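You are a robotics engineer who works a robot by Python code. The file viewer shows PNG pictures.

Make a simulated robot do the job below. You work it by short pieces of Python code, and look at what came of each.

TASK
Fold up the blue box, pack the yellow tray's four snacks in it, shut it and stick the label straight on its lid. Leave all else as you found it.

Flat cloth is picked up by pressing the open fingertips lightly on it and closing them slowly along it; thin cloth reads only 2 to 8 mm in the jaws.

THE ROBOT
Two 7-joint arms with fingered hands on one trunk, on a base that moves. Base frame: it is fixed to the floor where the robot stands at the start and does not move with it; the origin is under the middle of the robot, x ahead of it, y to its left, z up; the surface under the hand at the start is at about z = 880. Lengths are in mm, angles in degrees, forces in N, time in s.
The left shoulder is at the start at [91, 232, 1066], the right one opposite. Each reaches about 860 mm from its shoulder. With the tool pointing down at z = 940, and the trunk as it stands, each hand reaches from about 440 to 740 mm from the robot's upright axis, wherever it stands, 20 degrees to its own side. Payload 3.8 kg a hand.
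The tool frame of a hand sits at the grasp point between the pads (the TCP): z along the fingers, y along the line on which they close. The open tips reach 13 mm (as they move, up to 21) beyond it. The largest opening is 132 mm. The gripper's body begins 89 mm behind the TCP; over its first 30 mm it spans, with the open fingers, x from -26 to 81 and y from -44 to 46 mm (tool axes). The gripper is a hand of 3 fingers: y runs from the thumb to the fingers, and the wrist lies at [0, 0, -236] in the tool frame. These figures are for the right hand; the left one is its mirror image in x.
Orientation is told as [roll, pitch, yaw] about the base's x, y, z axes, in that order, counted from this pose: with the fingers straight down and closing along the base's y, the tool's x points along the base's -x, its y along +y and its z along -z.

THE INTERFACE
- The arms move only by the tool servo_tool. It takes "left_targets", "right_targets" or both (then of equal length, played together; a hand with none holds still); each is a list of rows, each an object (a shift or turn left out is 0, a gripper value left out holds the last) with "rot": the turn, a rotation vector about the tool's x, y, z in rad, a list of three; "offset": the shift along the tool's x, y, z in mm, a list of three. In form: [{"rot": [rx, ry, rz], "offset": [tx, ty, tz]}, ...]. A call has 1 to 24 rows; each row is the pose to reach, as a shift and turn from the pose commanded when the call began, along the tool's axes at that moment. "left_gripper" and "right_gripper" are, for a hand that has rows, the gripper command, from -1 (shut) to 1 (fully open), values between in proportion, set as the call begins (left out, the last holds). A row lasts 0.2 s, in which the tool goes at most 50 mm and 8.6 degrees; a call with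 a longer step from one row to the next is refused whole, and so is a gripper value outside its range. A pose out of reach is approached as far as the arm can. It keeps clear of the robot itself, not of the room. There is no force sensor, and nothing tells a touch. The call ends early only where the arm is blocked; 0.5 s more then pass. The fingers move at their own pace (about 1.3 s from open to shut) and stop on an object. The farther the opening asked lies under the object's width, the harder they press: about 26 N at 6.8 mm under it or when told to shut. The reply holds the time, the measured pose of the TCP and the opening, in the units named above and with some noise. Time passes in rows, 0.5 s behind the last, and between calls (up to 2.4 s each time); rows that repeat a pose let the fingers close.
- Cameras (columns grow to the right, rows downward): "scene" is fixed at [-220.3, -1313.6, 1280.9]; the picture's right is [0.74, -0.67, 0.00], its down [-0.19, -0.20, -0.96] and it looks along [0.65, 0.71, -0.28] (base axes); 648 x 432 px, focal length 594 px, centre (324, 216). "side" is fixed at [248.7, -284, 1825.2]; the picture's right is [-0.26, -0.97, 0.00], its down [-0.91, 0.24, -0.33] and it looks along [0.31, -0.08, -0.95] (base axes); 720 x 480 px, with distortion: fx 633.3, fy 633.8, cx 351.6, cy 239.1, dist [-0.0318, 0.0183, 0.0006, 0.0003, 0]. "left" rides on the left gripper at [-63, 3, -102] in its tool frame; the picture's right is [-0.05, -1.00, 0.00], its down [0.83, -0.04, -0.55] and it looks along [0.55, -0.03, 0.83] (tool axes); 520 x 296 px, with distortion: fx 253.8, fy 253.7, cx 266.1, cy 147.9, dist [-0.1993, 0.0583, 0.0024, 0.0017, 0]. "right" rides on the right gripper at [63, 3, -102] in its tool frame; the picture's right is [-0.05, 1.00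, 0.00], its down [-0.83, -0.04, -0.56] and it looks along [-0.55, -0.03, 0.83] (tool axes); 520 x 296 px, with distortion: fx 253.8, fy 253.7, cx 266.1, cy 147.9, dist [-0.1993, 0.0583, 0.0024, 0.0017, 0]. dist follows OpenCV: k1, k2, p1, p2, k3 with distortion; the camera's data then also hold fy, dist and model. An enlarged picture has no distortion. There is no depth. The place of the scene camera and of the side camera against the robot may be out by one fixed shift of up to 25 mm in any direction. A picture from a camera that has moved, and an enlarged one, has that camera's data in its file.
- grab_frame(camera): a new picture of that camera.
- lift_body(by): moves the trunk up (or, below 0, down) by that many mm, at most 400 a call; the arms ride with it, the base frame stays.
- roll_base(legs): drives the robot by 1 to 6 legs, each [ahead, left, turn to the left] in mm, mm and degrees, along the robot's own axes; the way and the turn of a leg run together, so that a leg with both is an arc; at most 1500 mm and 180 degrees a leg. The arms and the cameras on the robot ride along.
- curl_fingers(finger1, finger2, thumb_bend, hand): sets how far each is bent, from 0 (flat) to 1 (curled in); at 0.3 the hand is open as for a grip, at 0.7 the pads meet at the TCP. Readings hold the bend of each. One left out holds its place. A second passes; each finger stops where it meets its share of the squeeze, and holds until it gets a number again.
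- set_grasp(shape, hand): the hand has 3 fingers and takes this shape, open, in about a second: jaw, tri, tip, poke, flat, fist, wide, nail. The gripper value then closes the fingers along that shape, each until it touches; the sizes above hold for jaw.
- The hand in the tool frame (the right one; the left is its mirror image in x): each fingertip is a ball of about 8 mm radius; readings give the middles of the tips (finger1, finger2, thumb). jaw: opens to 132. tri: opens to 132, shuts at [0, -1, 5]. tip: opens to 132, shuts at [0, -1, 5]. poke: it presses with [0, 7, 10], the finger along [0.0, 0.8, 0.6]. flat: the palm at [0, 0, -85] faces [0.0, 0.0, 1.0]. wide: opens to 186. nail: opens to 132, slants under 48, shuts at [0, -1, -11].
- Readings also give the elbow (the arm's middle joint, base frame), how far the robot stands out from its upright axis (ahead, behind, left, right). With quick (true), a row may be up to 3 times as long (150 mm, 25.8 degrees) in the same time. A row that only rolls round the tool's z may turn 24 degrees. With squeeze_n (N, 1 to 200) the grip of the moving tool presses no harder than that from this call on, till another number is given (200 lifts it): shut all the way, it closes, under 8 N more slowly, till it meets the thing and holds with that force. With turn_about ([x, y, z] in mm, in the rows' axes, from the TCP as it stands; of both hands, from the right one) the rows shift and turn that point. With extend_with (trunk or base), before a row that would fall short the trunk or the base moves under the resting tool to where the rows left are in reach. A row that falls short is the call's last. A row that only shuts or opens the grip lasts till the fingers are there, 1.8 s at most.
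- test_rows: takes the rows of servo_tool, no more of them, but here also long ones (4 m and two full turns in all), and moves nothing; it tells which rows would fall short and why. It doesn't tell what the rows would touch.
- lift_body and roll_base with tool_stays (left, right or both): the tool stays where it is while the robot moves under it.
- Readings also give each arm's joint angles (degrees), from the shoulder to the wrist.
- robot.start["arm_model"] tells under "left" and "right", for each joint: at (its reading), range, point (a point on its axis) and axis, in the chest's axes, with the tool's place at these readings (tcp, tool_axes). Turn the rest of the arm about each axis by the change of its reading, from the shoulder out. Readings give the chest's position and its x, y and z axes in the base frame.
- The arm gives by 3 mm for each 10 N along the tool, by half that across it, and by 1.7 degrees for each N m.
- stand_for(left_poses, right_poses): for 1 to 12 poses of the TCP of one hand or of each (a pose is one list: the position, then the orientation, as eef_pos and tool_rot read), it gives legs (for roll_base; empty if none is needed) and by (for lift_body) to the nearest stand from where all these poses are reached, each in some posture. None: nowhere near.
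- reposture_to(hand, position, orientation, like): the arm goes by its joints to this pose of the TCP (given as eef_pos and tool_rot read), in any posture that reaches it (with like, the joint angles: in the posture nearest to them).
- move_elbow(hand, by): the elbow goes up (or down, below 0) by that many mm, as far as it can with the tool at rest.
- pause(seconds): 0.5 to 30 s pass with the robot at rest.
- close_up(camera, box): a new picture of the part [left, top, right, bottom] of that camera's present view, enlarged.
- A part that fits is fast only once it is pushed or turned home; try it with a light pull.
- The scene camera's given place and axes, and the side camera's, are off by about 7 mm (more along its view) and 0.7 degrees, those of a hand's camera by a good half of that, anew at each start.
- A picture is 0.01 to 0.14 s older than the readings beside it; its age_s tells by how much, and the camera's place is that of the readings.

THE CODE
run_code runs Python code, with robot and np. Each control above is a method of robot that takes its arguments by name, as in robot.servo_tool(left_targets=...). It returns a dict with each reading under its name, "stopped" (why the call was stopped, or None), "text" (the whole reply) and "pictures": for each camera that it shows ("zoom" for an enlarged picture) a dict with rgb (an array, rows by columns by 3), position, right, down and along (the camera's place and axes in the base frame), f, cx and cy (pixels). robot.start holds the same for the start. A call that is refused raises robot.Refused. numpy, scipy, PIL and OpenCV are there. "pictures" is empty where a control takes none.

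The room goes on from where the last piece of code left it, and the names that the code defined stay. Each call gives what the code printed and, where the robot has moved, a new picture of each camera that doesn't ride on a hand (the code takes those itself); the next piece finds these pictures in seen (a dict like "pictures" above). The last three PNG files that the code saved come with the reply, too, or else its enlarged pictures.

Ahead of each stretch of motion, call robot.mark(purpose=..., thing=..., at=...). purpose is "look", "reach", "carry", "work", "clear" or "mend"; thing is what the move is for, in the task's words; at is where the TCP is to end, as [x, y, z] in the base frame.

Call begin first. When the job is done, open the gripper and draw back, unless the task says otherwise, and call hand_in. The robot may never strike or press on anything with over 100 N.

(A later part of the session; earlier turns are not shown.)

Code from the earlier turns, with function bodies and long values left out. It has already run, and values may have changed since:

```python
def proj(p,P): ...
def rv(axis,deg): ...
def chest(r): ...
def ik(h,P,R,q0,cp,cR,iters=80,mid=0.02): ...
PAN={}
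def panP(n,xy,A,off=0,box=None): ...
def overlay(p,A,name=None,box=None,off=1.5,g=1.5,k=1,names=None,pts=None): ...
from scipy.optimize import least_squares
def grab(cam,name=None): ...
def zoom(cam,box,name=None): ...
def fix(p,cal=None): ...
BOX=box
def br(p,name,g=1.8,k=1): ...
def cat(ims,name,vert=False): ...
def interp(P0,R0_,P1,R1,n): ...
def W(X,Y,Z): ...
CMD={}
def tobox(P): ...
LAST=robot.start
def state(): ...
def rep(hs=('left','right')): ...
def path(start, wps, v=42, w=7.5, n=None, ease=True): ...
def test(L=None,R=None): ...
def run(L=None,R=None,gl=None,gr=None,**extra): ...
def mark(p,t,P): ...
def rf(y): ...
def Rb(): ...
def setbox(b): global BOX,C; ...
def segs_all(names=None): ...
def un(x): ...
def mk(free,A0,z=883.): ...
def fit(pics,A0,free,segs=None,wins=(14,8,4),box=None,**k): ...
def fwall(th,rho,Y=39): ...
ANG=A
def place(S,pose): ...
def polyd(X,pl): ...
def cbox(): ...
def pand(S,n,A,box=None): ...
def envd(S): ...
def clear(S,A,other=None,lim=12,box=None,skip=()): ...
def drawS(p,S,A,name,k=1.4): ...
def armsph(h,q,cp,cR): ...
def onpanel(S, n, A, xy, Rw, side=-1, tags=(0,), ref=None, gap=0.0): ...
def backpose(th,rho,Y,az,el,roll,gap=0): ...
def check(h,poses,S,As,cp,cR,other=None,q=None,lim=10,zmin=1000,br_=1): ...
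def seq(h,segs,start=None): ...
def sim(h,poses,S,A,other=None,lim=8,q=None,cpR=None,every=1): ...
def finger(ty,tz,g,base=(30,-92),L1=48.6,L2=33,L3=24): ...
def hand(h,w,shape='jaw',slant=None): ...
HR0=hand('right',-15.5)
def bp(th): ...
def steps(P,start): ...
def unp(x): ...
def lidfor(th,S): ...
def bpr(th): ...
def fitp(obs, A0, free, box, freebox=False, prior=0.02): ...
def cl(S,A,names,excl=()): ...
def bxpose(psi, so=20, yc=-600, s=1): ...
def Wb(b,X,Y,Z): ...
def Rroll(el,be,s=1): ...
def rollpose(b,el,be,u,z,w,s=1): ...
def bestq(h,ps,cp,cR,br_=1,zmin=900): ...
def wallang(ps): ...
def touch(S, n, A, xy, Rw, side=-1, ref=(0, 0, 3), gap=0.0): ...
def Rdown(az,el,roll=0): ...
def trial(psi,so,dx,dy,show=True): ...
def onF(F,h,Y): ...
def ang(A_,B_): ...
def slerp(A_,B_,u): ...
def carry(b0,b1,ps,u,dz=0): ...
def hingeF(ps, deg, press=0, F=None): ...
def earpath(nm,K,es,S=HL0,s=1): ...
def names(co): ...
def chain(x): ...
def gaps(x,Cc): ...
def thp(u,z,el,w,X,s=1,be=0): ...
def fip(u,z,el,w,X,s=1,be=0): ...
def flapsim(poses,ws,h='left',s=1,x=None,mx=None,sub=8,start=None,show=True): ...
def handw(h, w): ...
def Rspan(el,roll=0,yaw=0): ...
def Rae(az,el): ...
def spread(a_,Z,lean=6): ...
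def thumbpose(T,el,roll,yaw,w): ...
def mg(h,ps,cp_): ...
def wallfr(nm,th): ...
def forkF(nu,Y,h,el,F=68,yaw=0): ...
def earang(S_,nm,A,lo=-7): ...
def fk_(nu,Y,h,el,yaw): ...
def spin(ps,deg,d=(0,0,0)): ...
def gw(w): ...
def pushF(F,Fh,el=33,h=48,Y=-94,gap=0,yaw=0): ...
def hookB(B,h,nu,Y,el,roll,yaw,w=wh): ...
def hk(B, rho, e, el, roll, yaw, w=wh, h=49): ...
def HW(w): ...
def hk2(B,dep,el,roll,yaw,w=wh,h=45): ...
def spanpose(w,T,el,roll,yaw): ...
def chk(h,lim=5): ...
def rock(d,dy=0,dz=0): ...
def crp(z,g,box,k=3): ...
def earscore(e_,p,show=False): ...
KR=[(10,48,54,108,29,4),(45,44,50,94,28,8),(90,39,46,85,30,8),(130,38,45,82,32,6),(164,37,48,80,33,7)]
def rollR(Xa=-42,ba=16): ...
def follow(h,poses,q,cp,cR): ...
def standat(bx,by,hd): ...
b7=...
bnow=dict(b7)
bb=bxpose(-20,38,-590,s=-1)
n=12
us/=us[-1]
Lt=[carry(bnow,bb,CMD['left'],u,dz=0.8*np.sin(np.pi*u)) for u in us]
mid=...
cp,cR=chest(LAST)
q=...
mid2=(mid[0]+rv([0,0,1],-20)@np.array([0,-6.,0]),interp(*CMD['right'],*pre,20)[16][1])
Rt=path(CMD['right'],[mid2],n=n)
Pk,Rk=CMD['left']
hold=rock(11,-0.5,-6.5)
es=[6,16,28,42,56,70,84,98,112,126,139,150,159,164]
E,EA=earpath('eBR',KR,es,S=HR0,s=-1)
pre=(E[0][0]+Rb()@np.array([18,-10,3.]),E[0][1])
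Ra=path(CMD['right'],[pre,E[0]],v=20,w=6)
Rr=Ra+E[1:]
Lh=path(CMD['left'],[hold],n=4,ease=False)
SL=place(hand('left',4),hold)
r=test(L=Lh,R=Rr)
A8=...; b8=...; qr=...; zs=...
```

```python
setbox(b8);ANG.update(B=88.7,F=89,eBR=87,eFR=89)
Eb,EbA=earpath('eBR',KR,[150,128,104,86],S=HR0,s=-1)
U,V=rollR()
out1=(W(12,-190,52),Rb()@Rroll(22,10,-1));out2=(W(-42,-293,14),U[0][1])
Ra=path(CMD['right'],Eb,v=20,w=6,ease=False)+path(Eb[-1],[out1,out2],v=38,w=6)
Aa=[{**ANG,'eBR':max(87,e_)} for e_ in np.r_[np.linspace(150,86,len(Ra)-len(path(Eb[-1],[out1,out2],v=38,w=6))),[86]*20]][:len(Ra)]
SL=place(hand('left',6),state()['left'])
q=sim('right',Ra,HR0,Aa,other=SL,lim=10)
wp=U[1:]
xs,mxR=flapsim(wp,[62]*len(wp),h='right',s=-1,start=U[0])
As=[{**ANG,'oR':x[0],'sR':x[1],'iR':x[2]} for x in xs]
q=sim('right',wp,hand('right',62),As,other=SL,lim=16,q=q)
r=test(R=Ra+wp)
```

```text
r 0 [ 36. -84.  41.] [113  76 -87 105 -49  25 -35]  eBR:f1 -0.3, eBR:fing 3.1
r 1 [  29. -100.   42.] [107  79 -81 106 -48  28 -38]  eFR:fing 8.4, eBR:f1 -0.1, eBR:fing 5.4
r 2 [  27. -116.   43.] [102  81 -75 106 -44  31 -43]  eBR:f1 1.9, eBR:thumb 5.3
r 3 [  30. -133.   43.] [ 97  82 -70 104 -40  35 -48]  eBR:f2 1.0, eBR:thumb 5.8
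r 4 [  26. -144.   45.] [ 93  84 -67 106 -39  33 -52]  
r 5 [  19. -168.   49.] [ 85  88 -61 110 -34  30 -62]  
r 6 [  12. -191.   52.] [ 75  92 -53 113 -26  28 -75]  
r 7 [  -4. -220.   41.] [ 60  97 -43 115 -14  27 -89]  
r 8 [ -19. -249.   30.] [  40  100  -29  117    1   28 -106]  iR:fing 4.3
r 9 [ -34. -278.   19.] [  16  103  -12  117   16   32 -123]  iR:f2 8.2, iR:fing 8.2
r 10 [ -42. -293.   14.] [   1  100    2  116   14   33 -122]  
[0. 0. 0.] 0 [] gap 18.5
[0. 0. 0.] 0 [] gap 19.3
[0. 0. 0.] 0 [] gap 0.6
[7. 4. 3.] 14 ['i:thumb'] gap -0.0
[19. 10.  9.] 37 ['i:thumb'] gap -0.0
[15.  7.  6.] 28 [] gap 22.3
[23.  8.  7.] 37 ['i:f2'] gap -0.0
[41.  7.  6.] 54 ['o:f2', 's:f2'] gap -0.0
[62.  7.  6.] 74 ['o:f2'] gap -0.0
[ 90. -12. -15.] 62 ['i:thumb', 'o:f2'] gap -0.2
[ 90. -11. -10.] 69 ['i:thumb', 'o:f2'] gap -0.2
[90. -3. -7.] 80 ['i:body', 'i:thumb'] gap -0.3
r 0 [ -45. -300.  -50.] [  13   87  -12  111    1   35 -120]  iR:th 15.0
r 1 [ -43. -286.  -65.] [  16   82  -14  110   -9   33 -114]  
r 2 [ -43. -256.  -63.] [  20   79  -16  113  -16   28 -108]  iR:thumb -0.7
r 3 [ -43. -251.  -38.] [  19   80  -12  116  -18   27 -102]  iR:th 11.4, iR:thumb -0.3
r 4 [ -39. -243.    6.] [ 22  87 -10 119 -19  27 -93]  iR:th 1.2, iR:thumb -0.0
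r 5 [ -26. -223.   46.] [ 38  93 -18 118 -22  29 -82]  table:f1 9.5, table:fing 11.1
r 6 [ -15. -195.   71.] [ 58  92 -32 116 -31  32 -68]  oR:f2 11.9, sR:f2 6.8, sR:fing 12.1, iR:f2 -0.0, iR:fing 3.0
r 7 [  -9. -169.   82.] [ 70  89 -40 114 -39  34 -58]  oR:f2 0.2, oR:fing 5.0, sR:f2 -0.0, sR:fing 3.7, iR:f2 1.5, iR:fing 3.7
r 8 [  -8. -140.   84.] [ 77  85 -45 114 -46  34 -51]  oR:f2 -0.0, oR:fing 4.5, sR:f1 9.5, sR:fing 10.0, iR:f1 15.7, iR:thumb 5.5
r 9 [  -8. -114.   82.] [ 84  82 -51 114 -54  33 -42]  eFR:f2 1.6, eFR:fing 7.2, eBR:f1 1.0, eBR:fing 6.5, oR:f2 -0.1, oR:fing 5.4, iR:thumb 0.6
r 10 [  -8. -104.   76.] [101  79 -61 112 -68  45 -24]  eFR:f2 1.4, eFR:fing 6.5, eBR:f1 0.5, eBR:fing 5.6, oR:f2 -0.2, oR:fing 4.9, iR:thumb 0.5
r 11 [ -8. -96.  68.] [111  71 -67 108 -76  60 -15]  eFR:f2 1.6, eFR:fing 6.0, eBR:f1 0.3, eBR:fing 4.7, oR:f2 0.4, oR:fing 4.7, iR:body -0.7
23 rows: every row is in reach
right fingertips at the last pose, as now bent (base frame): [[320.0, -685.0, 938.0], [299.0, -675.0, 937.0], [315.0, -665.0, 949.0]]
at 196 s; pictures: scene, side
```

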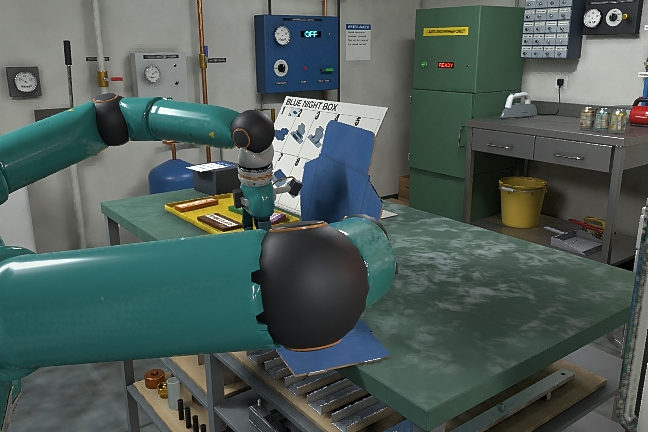

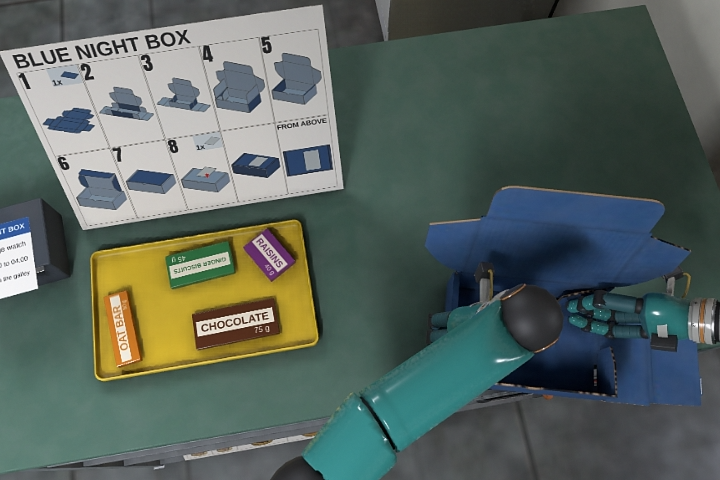

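```python
out1=(W(12,-190,58),Rb()@Rroll(22,10,-1));out15=(W(-22,-262,46),Rb()@Rroll(17,14,-1));out2=(W(-42,-296,14),U[0][1])
Ra=path(CMD['right'],Eb,v=20,w=6,ease=False)+path(Eb[-1],[out1,out15,out2],v=38,w=6)
U,V=rollR();U[6]=thp(92,83,17,62,-33,-1,13);U[7]=thp(62,107,20,62,-20,-1,9)
Rb_=path(out2,[thp(174,-10,12,62,-44,-1,16),U[2],U[3]],v=26,w=6)
q=sim('right',Ra[4:],HR0,ANG,other=SL,lim=12,every=9)
q=sim('right',Rb_,hand('right',62),ANG,other=SL,lim=16,q=q)
mark('reach','right side wall of the blue box',Rb_[-1][0])
r=run(R=Ra)
if not r['stopped']: r=run(R=Rb_,gr=62,squeeze_n=26)
rep()
zs=fix(zoom('side',[330,150,720,470]))
b9,A9=fit([zs],ANG,['B','lid','eFR','eBR'],segs=segs_all(['floor','B','lid','tuck','dL','dR','eFR','eBR','oR','iR']),wins=(10,6,4),box=BOX)
overlay(zs,A9,'zs.png',off=0,g=1.5,k=1.4,box=b9)
qr=grab('right');overlay(fix(qr),A9,'r.png',off=0,g=1.5,k=1.8,box=b9)
```

```text
r 0 [  26. -145.   46.] [ 99  85 -74 106 -34  32 -56]  
r 6 [ -42. -296.   14.] [  38  111  -43  118   34   38 -140]  
r 0 [ -43. -297.    2.] [  36  109  -42  117   33   38 -141]  
r 1 [ -44. -299.  -21.] [  31  104  -38  115   30   38 -142]  
r 2 [ -45. -302.  -44.] [  23   98  -30  112   23   37 -138]  iR:th 13.8
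r 3 [ -44. -289.  -62.] [  21   90  -24  111   10   34 -130]  
r 4 [ -43. -268.  -64.] [  22   85  -22  112   -1   30 -121]  iR:thumb 5.3
r 5 [ -43. -256.  -63.] [  22   82  -20  113   -8   28 -114]  iR:thumb -0.7
NOTE ["right joints allow a turn about the tool's z of: [310.0, -30.0]"]
NOTE ["right joints allow a turn about the tool's z of: [340.0, -100.0]"]
t 200.4 stopped None base [-208.1, -519.0, -10.0] chest [-166.9, -527.6, 1061.3]
left tcp [ 385.7 -483.5  918.2] rpy [ 12.2  -5.2 -20.5] lag [ 0.8 -1.1  6.5] rotlag [-0.1 -0.3 -0. ] w 14.7 jaw [0.68, 0.68, 0.66]
   q [127.  53. -86.  88. -86.  93. -38.] elbow [229.5, -250.0, 1154.3] tips [[-11.7, 11.8, 5.1], [12.8, 12.5, 4.1], [-0.2, -8.3, -0.9]] 
   tips in box [[3.8, 122.5, 37.8], [-20.7, 122.6, 36.7], [-7.5, 101.4, 38.3]]
right tcp [ 221.3 -811.1  816.1] rpy [-78.6   3.2 143.2] lag [1.1 0.4 0.1] rotlag [ 0.2 -0.   0.1] w 61.5 jaw [0.51, 0.51, 0.51]
   q [  51.   94.  -61.  114.   33.   32. -151.] elbow [-134.8, -1090.6, 1050.4] tips [[12.2, 38.7, 4.7], [-11.7, 39.1, 5.5], [0.1, -40.7, 4.2]] 
   tips in box [[-29.4, -262.0, -101.0], [-52.1, -254.9, -102.9], [-41.1, -242.9, -23.9]]
['B', 'lid', 'eFR', 'eBR'] [175] [ 353.3 -588.6  -21.3   88.6  -10.8   89.    85.7] rms 0.55
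at 200 s; pictures: scene, side, zs.png, r.png
```

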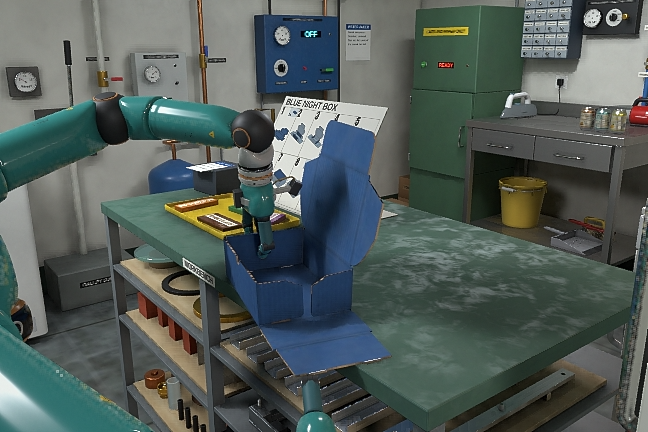

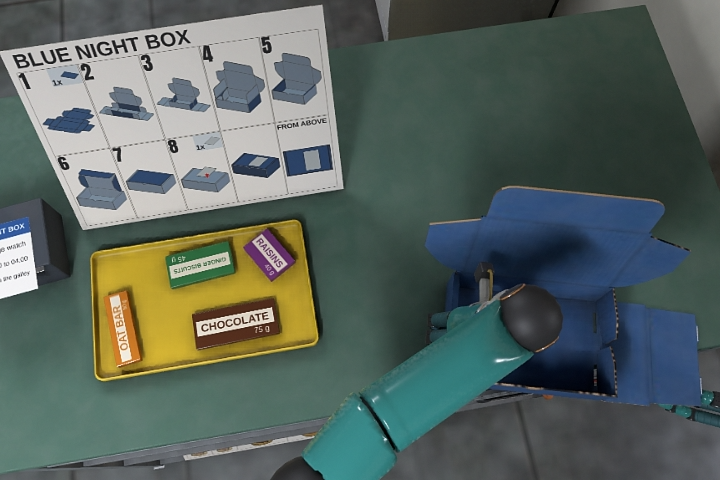

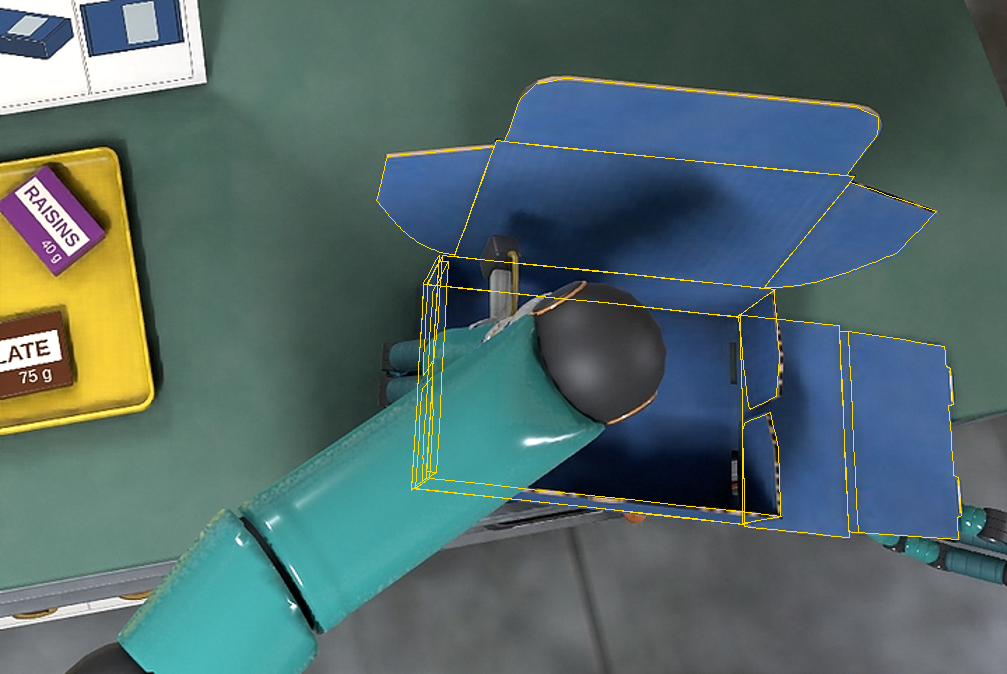

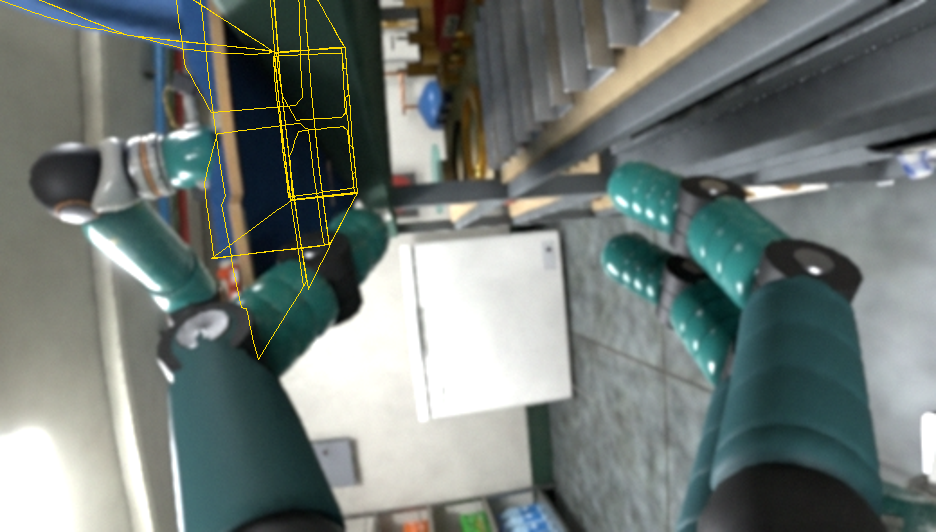

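```python
setbox(b9);ANG.update(eBR=86)
U,V=rollR();U[6]=thp(92,83,17,62,-33,-1,13);U[7]=thp(62,107,20,62,-20,-1,9)
R1=path(CMD['right'],U[4:],v=16,w=5);print(len(R1))
cp,cR=chest(LAST)
for mid_ in(0,0.01):
    q=np.array(LAST['right_joint angles'],float);o=[]
    for ps in R1+V:
        q,e,a,el=ik('right',*ps,q,cp,cR,iters=20,mid=mid_);o.append(q.round().astype(int))
    print(np.array(o)[::3])
r=test(R=R1[:24]);r=test(R=U[4:]+V)
sim('right',U[4:9],hand('right',62),{**ANG,'oR':80},other=SL,lim=16)
```

```text
23
[[  52   95  -61  115   33   31 -150]
 [  57  100  -61  119   30   29 -141]
 [  67  103  -61  122   19   25 -124]
 [  81  100  -66  120   -4   25  -95]
 [  95   93  -72  115  -21   28  -75]
 [ 105   87  -79  114  -32   25  -62]
 [ 124   82  -95  113  -50   30  -39]
 [ 136   74 -102  109  -60   41  -25]
 [ 145   56 -109   98  -64   65  -16]
 [ 147   43 -113   89  -63   78  -15]]
[[  44   94  -52  115   28   30 -146]
 [  33   95  -31  118   13   26 -125]
 [  37   98  -27  121    0   24 -105]
 [  59   97  -39  119  -19   26  -81]
 [  77   90  -49  114  -35   32  -62]
 [  88   83  -57  114  -48   30  -48]
 [ 102   80  -66  113  -65   40  -28]
 [ 111   73  -69  109  -74   56  -16]
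 [ 124   57  -78   98  -80   82   -9]
 [ 131   46  -88   89  -79   94  -10]]
23 rows: every row is in reach
right fingertips at the last pose, as now bent (base frame): [[311.0, -708.0, 922.0], [290.0, -697.0, 919.0], [324.0, -643.0, 967.0]]
14 rows: every row is in reach
right fingertips at the last pose, as now bent (base frame): [[303.0, -729.0, 921.0], [281.0, -721.0, 918.0], [320.0, -653.0, 908.0]]
r 0 [ -43. -251.  -38.] [  43   95  -48  117   28   29 -143]  
r 1 [ -39. -243.    6.] [  45  100  -42  120   19   27 -128]  
r 2 [ -34. -223.   46.] [  54  102  -43  122    6   23 -109]  
r 3 [ -21. -195.   71.] [ 72  98 -52 119 -17  26 -82]  
r 4 [  -9. -169.   82.] [ 82  92 -57 115 -28  30 -69]  iR:th 1.2, iR:thumb 6.6
at 200 s; pictures: scene, side
```

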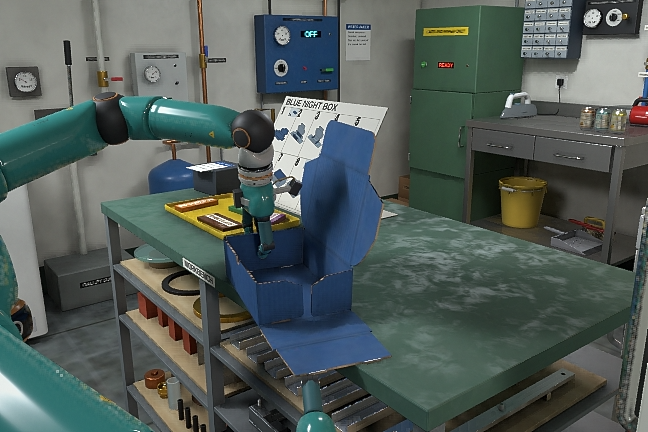

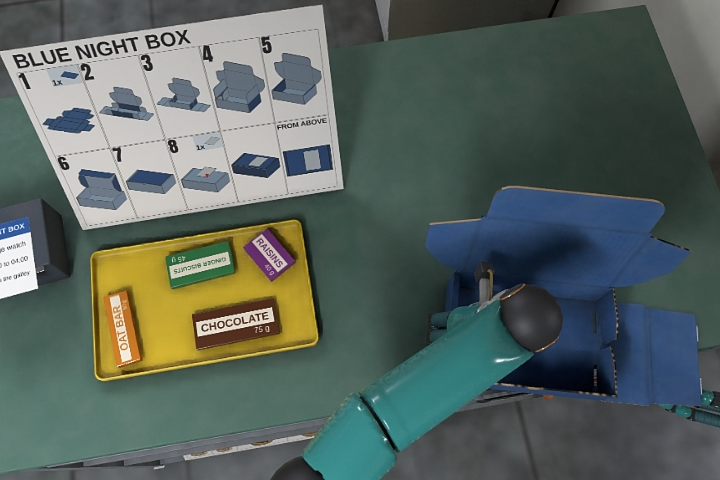

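```python
R1=path(CMD['right'],U[4:8],v=17,w=5)
mark('work','right side wall of the blue box',R1[-1][0]);r=run(R=R1);rep()
zs=fix(zoom('side',[330,150,720,470]))
b9,A9=fit([zs],{**ANG,'oR':52,'sR':15,'iR':15},['B','lid','eFR','eBR','oR','sR'],segs=segs_all(['floor','B','lid','tuck','dL','dR','eFR','eBR','oR','iR']),wins=(12,8,4),box=BOX)
overlay(zs,A9,'zs.png',off=0,g=1.5,k=1.4,box=b9)
qr=grab('right');ql=grab('left');cat([overlay(fix(qr),A9,None,off=0,g=1.5,k=1.6,box=b9),overlay(fix(ql),A9,None,off=0,g=1.5,k=1.6,box=b9)],'r.png',vert=True)
```

```text
NOTE ["right joints allow a turn about the tool's z of: [300.0, -130.0]"]
t 203.1 stopped None base [-208.1, -519.0, -10.0] chest [-166.5, -527.5, 1061.2]
left tcp [ 386.  -482.1  916. ] rpy [ 12.   -5.1 -20. ] lag [1.1 0.3 4.3] rotlag [-0.3 -0.1  0.5] w 13.5 jaw [0.67, 0.67, 0.67]
   q [127.  53. -86.  88. -86.  93. -38.] elbow [227.3, -243.9, 1156.2] tips [[-11.8, 13.6, 6.9], [12.1, 13.3, 5.1], [0.2, -5.6, -1.7]] 
   tips in box [[3.7, 126.1, 34.1], [-20.3, 124.9, 33.7], [-8.2, 105.3, 37.5]]
right tcp [ 261.7 -761.4  950.9] rpy [-70.2   3.3 150.1] lag [-1.5  1.7  0.8] rotlag [-0.1 -0.2 -0.2] w 62.1 jaw [0.51, 0.51, 0.51]
   q [ 84.  99. -66. 120. -10.  25. -89.] elbow [-106.6, -1083.7, 1110.5] tips [[12.2, 38.7, 4.7], [-11.7, 39.1, 5.5], [0.1, -40.7, 4.2]] 
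   tips in box [[-9.8, -205.0, 34.7], [-33.3, -200.8, 32.6], [-22.0, -176.4, 108.7]]
['B', 'lid', 'eFR', 'eBR', 'oR', 'sR'] [20] [ 321.1 -582.7  -26.8  132.   -88.8  102.    83.6  163.1 -125.2] rms 1.62
at 203 s; pictures: scene, side, zs.png, r.png
```

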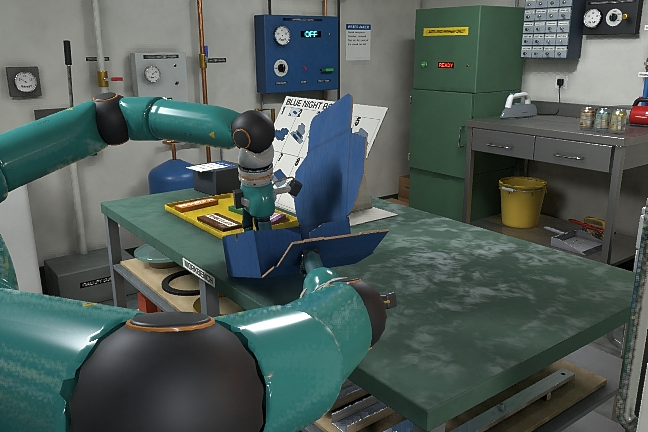

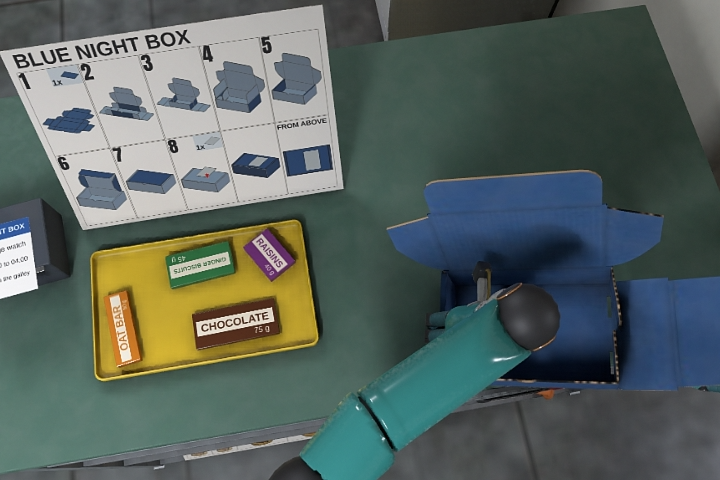

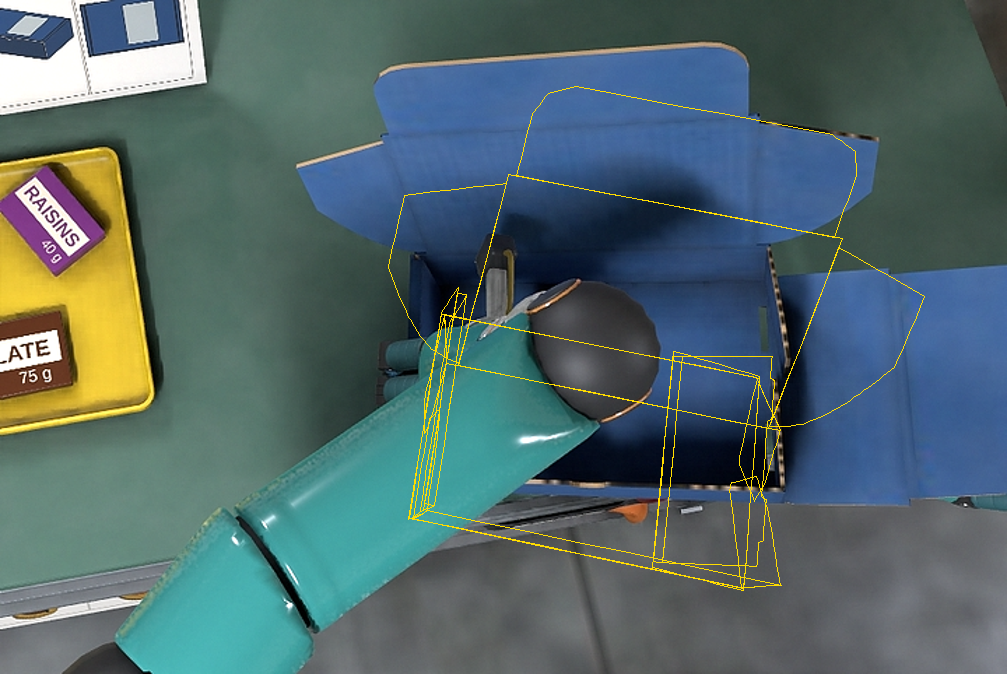

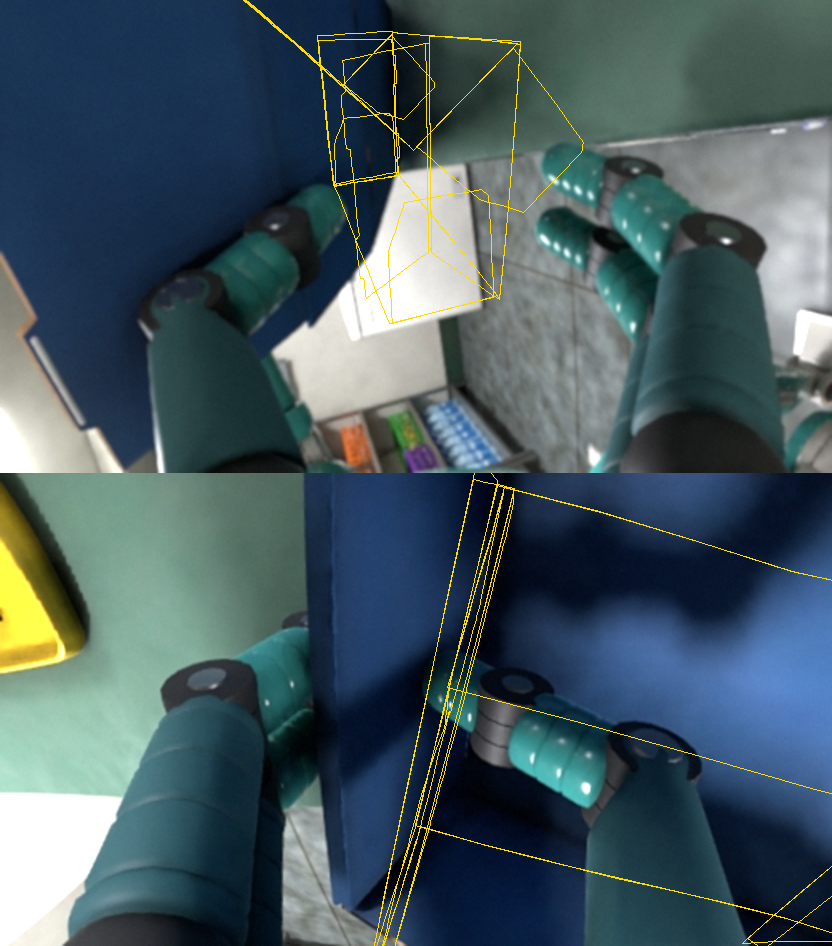

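```python
zc=fix(zoom('scene',[200,170,420,320]));zz=fix(zoom('side',[560,240,720,400]));zr=fix(zoom('right',[130,0,290,160]))
cat([br(zc,None,1.8,1.3),br(zz,None,1.8,1.2)],'t1.png',vert=True);br(zr,'t2.png',3.0,1.6)
def untilt(p,th,box):
    Rz=rv([0,0,1],box['yaw']);o=box['c']+Rz@np.array([0,117.,-1.5]);Rt=rv(Rz[:,0],th)
    q=dict(p);q['position']=o+Rt@(np.array(p['position'])-o)
    for k in('right','down','along'): q[k]=Rt@np.array(p[k])
    return q
qs=fix(grab('side'));qc=fix(grab('scene'))
for th in(12,15,18):
    cat([overlay(untilt(zs,th,BOX),{**ANG,'oR':12,'sR':3,'iR':3},None,off=0,k=1.0),overlay(untilt(zc,th,BOX),{**ANG,'oR':12,'sR':3,'iR':3},None,off=0,k=1.0)],'o%d.png'%th) if th==15 else None
```

```text
at 203 s; pictures: t1.png, t2.png, o15.png
```

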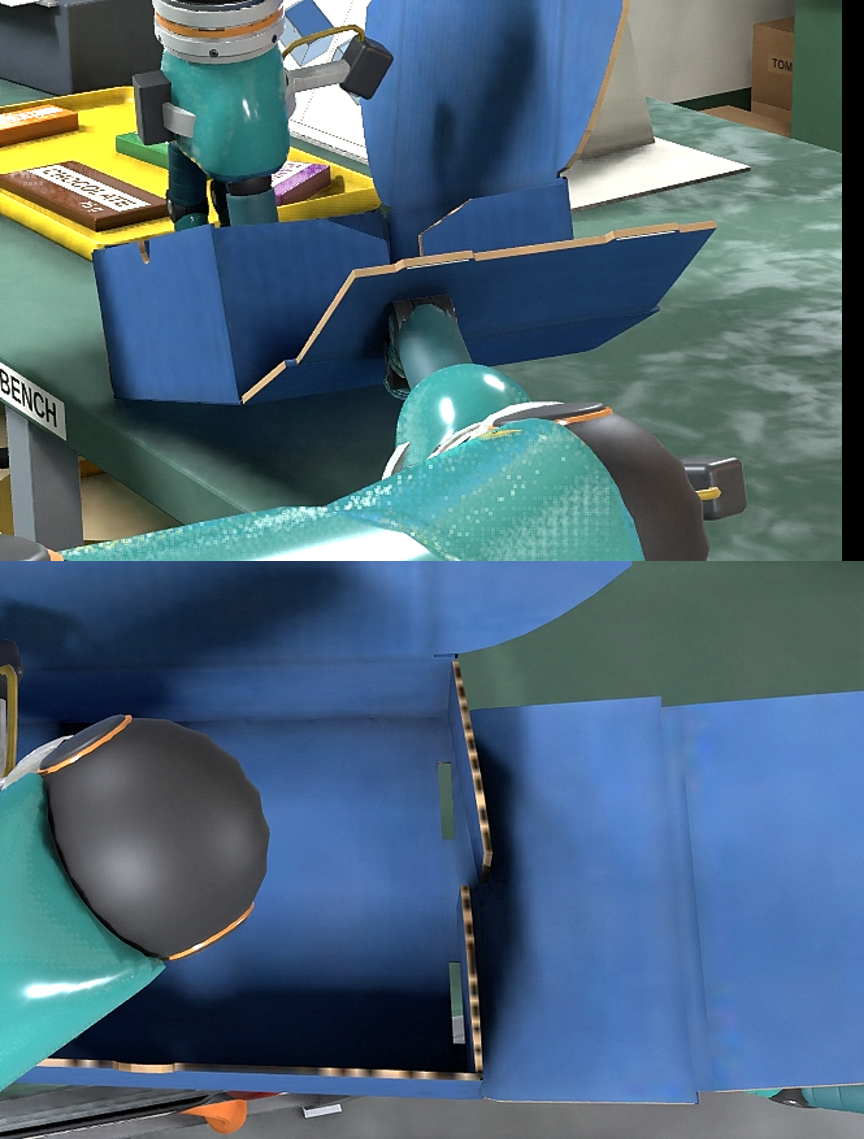

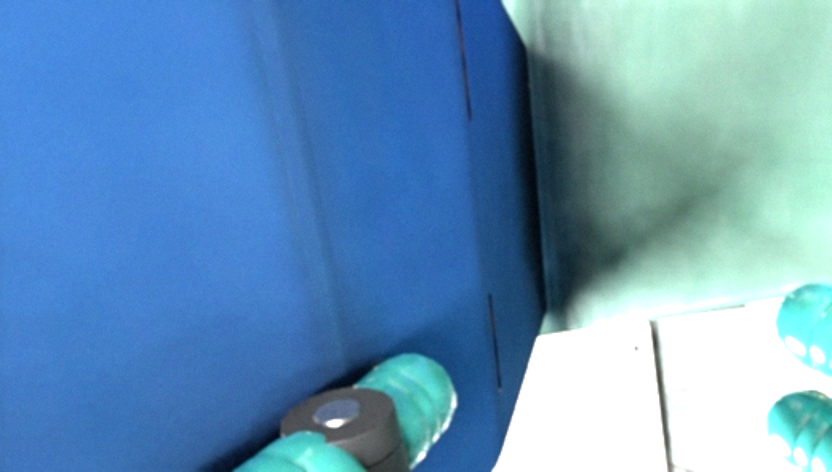

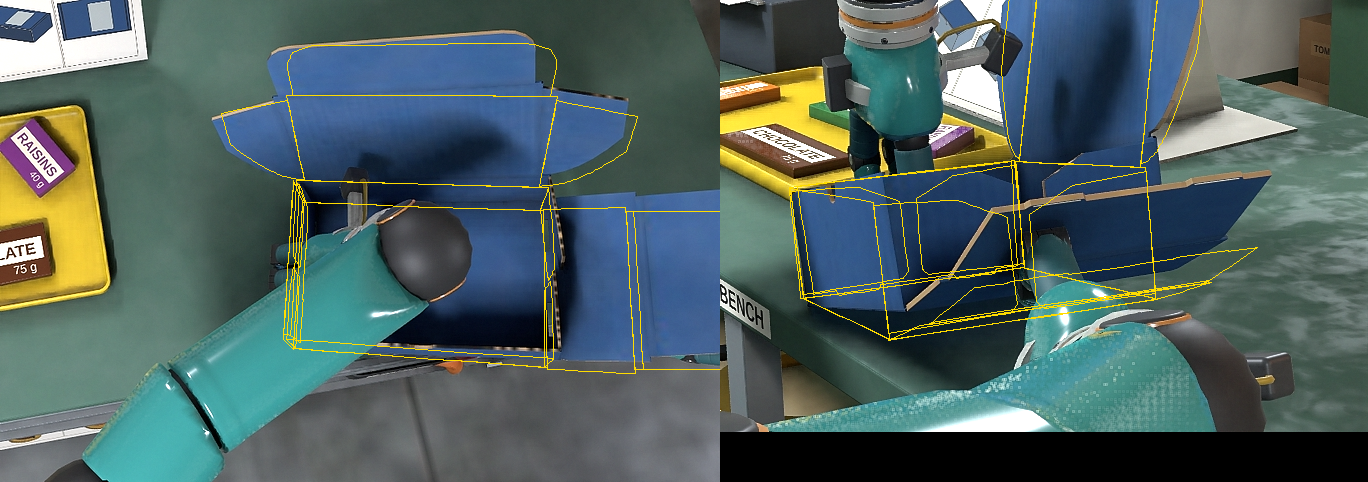

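```python
Rk=CMD['left'][1]
def lpin(Y,Z,el,w=90,X=-10): return thp(Y-115.5,Z,el,w,X,1,5)
w1=lpin(60,58,91);w2=lpin(47,52,94);w3=lpin(45,34,95);w4=lpin(42,10,96);w5=lpin(42,4.5,96)
Lp=path(CMD['left'],[w1],n=3,ease=False)+path(w1,[w2,w3,w4,w5],v=8,w=4)
print(len(Lp))
# clearance against the tipped box
def tiltS(S,th):
    Rz=Rb();o=W(0,117,-4);S=S.copy();S[:,:3]=o+(S[:,:3]-o)@rv(Rz[:,0],th).T;return S
SRr=place(hand('right',62),state()['right'])
for i,ps in enumerate(Lp):
    w=min(90,14+20*(i+1));S_=place(hand('left',w),ps);tz=tobox(S_[S_[:,4]==2][0,:3]);th=np.clip(np.degrees(np.arctan2(tz[2]-10,117-tz[1])),0,21)
    print(i,tobox(ps[0]).round(),round(th),clear(tiltS(S_,th),{**ANG,'oR':30},lim=8,skip=('table','tray')),'|',clear(S_,ANG,other=SRr,lim=8,skip=tuple(PAN)))
r=test(L=Lp)
```

```text
12
0 [ -9. 112.  43.] 21 floor:th 7.7, eFL:f2 -2.7, eFL:fing -3.6, eBL:f1 -2.3, eBL:fing -2.6, oL:f1 -5.8, oL:fing -8.2, sL:fing -6.7, iL:f1 0.7, iL:fing -1.7 | 
1 [-10. 113.  53.] 21 eFL:f2 4.2, eFL:fing 3.3, eBL:f1 4.6, eBL:fing 6.7, oL:f1 1.0, oL:fing -0.2, sL:fing 1.3, iL:f1 7.5, iL:fing 6.3 | 
2 [-10. 114.  63.] 21 oL:fing 7.5 | 
3 [-10. 110.  63.] 21  | 
4 [-10. 103.  61.] 21 oL:f1 5.6, oL:fing 4.0, sL:f1 7.2, sL:fing 5.3 | 
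5 [-10. 100.  55.] 21 floor:th 4.4, eFL:f2 7.8, eFL:fing 6.4, oL:f1 4.4, oL:fing 1.5, sL:f1 7.7, sL:fing 2.7, iL:fing 7.9 | 
6 [-10.  99.  48.] 21 floor:th -2.2, floor:thumb 3.4, eFL:fing 6.3, oL:f1 6.1, oL:fing 0.8, sL:fing 1.4, iL:fing 6.6 | 
7 [-10.  98.  41.] 17 floor:th -2.2, floor:thumb 2.2, oL:fing 3.9, sL:fing 4.7 | 
8 [-10.  97.  33.] 11 floor:th -2.2, floor:thumb 2.8 | 
9 [-10.  96.  26.] 5 floor:th -2.2, floor:thumb 3.3 | table:th 6.1
10 [-10.  95.  18.] 0 floor:th -3.1, floor:thumb 2.0 | table:th -1.6, table:thumb 5.0
11 [-10.  95.  15.] 0 floor:th -6.8, floor:thumb -1.7 | table:th -3.8, table:thumb 1.3
12 rows: every row is in reach
left fingertips at the last pose, as now bent (base frame): [[395.0, -488.0, 890.0], [372.0, -480.0, 889.0], [376.0, -502.0, 895.0]]
at 203 s; pictures: scene, side
```

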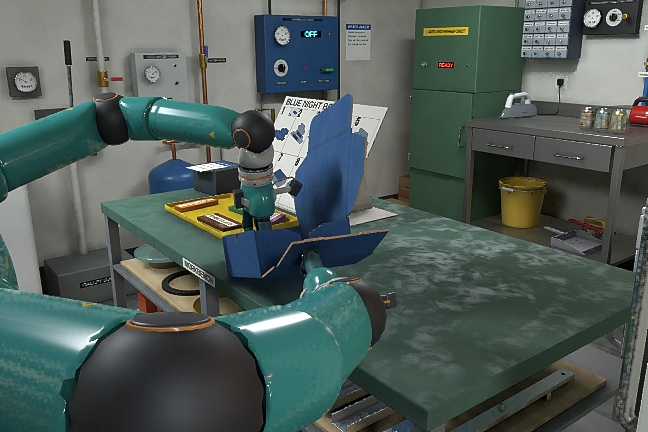

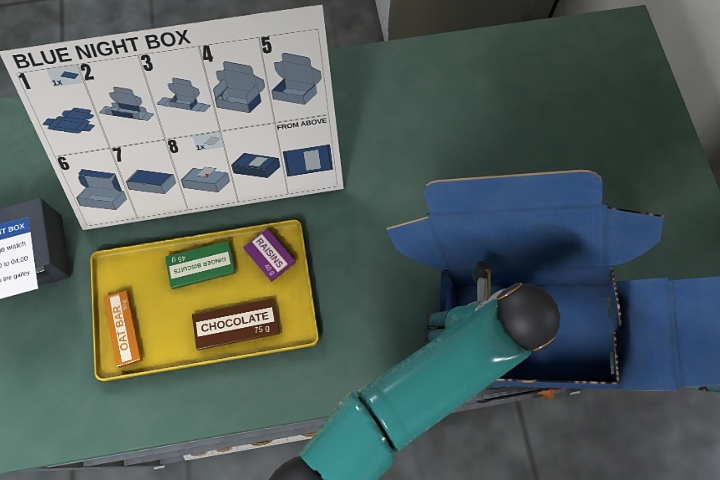

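```python
w1=lpin(55,55,91);w2=lpin(40,46,94);w3=lpin(38,30,95);w35=lpin(36,19,96);w5=lpin(35,4.5,96)
Lp=path(CMD['left'],[w1],n=3,ease=False)+path(w1,[w2,w3,w35],v=8,w=4)
mark('mend','blue box',w5[0]);r=run(L=Lp,gl=90);ok=chk('left',4.5);chk('right')
zc=fix(zoom('scene',[200,170,420,320]));im0=br(zc,None,1.8,1.1)
if ok:
    run(L=path(CMD['left'],[w5],n=3,ease=False));rep()
zc=fix(zoom('scene',[200,170,420,320]));zs=fix(zoom('side',[330,150,720,470]))
cat([im0,br(zc,None,1.8,1.1)],'t1.png')
overlay(zs,{**ANG,'oR':55,'sR':15,'iR':15},'zs.png',off=0,g=1.5,k=1.4)
```

```text
NOTE ["left joints allow a turn about the tool's z of: [130.0, -210.0]"]
left lag [ 0.3 -1.4  4.8] w 90.0 [0.43, 0.43, 0.43] [[3.1, 139.5, 34.1], [-20.6, 141.4, 33.2], [-8.8, 34.2, 25.3]]
right lag [-1.5  1.2  0.3] w 60.6 [0.51, 0.51, 0.52] [[-9.6, -205.5, 34.2], [-33.1, -201.3, 32.2], [-22.3, -176.9, 106.1]]
at 206 s; pictures: scene, side, t1.png, zs.png
```

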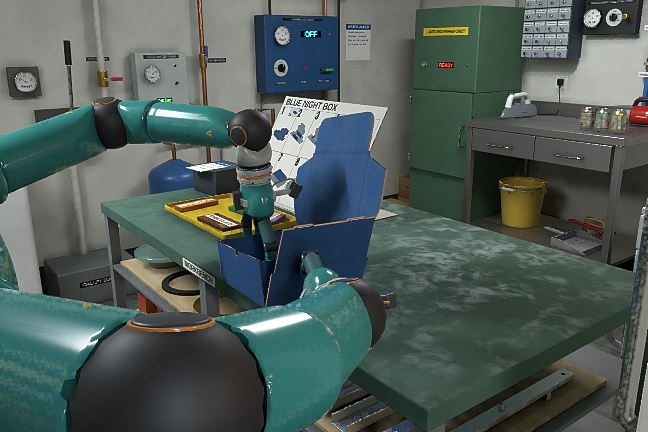

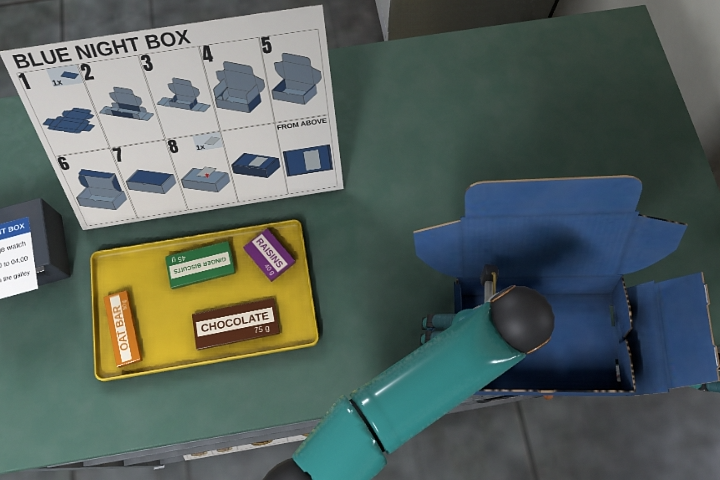

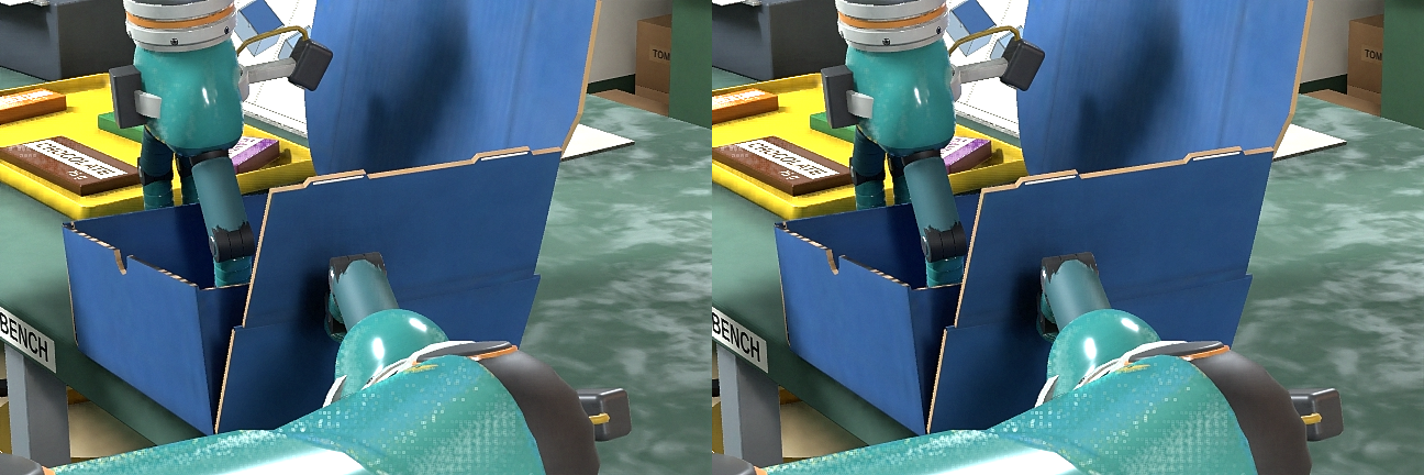

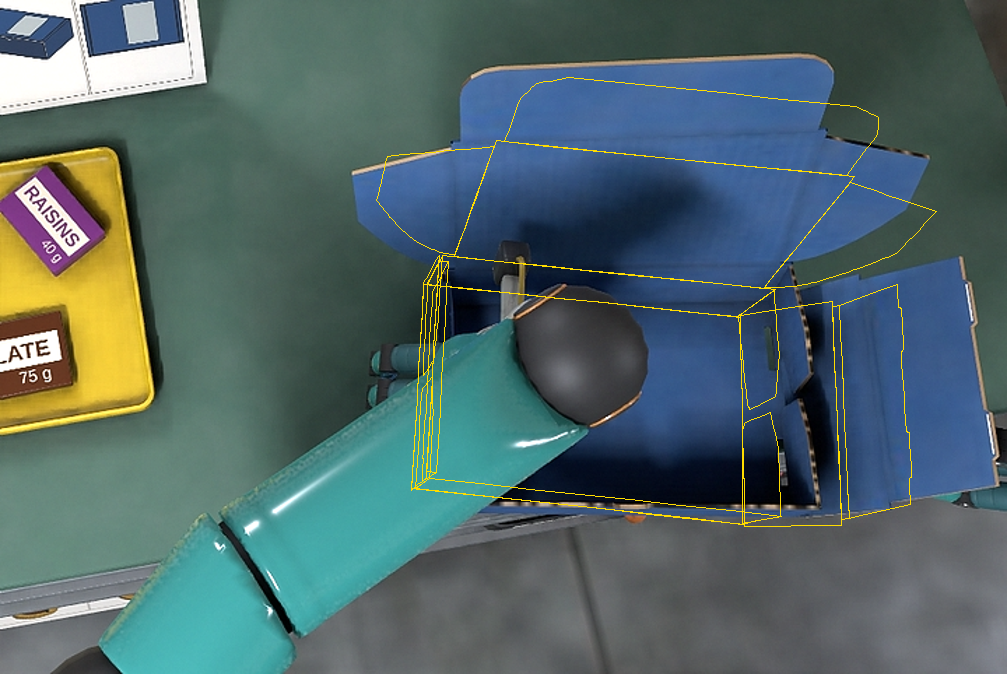

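```python
qr=fix(grab('right'));ql=fix(grab('left'));zz=fix(zoom('side',[590,250,720,400]))
def fit6(pics,A0,free,box,th0,names,wins=(14,8,4),ths=None):
    best_=None
    for th in (ths if ths is not None else [th0]):
        b,AA=box,A0
        for it in range(2):
            b,AA=fit([untilt(p,th,b) for p in pics],AA,free,segs=segs_all(names),wins=wins if it==0 else wins[1:],box=b)
        print('th',th)
    return b,AA
obs=[('tuck',(353.5,78),(478,72)),('dL',(261,166),(353,174)),('dR',(261,-166),(928,155)),('F',(-144.5,-113),(818,505)),('B',(145,-113),(791,263)),('lid',(289,-105),(826,131)),('lid',(289,105),(453,149))]
def ftilt(x):
    b={'c':np.array([x[0],x[1],883.]),'yaw':x[2]};p=untilt(zs,x[3],b)
    return np.concatenate([(proj(p,panP(n_,xy,ANG,0,b))[0]+.5)*1.4-.5-np.array(uv) for n_,xy,uv in obs])
s=least_squares(ftilt,[350,-605,-19,12]);print(s.x.round(1),s.fun.round(1))
bt={'c':np.array([s.x[0],s.x[1],883.]),'yaw':s.x[2]};tht=s.x[3]
bt,At=fit([untilt(zs,tht,bt)],{**ANG,'oR':45,'sR':0,'iR':0},['lid','eFR','eBR','oR','sR'],segs=segs_all(['floor','B','lid','tuck','dL','dR','eFR','eBR','oR','iR']),wins=(14,8,4),box=bt)
cat([overlay(untilt(zz,tht,bt),At,None,off=0,g=1.8,k=1.2,box=bt),overlay(untilt(qr,tht,bt),At,None,off=0,g=2.2,k=1.66,box=bt)],'t1.png',vert=True)
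zr=zoom('right',[80,40,280,240]);br(zr,'t2.png',3.0,1.8)
```

```text
[ 348.2 -608.8  -18.3   12.4] [ 8.2  4.1 -6.5 -1.   2.9  5.3  0.5 -7.8  6.3 -3.6 -2.1  4.7 -9.7 -3.5]
['lid', 'eFR', 'eBR', 'oR', 'sR'] [163] [ 344.3 -610.8  -17.6  -13.5   89.    88.4   45.8   10.9] rms 1.52
at 206 s; pictures: t1.png, t2.png
```

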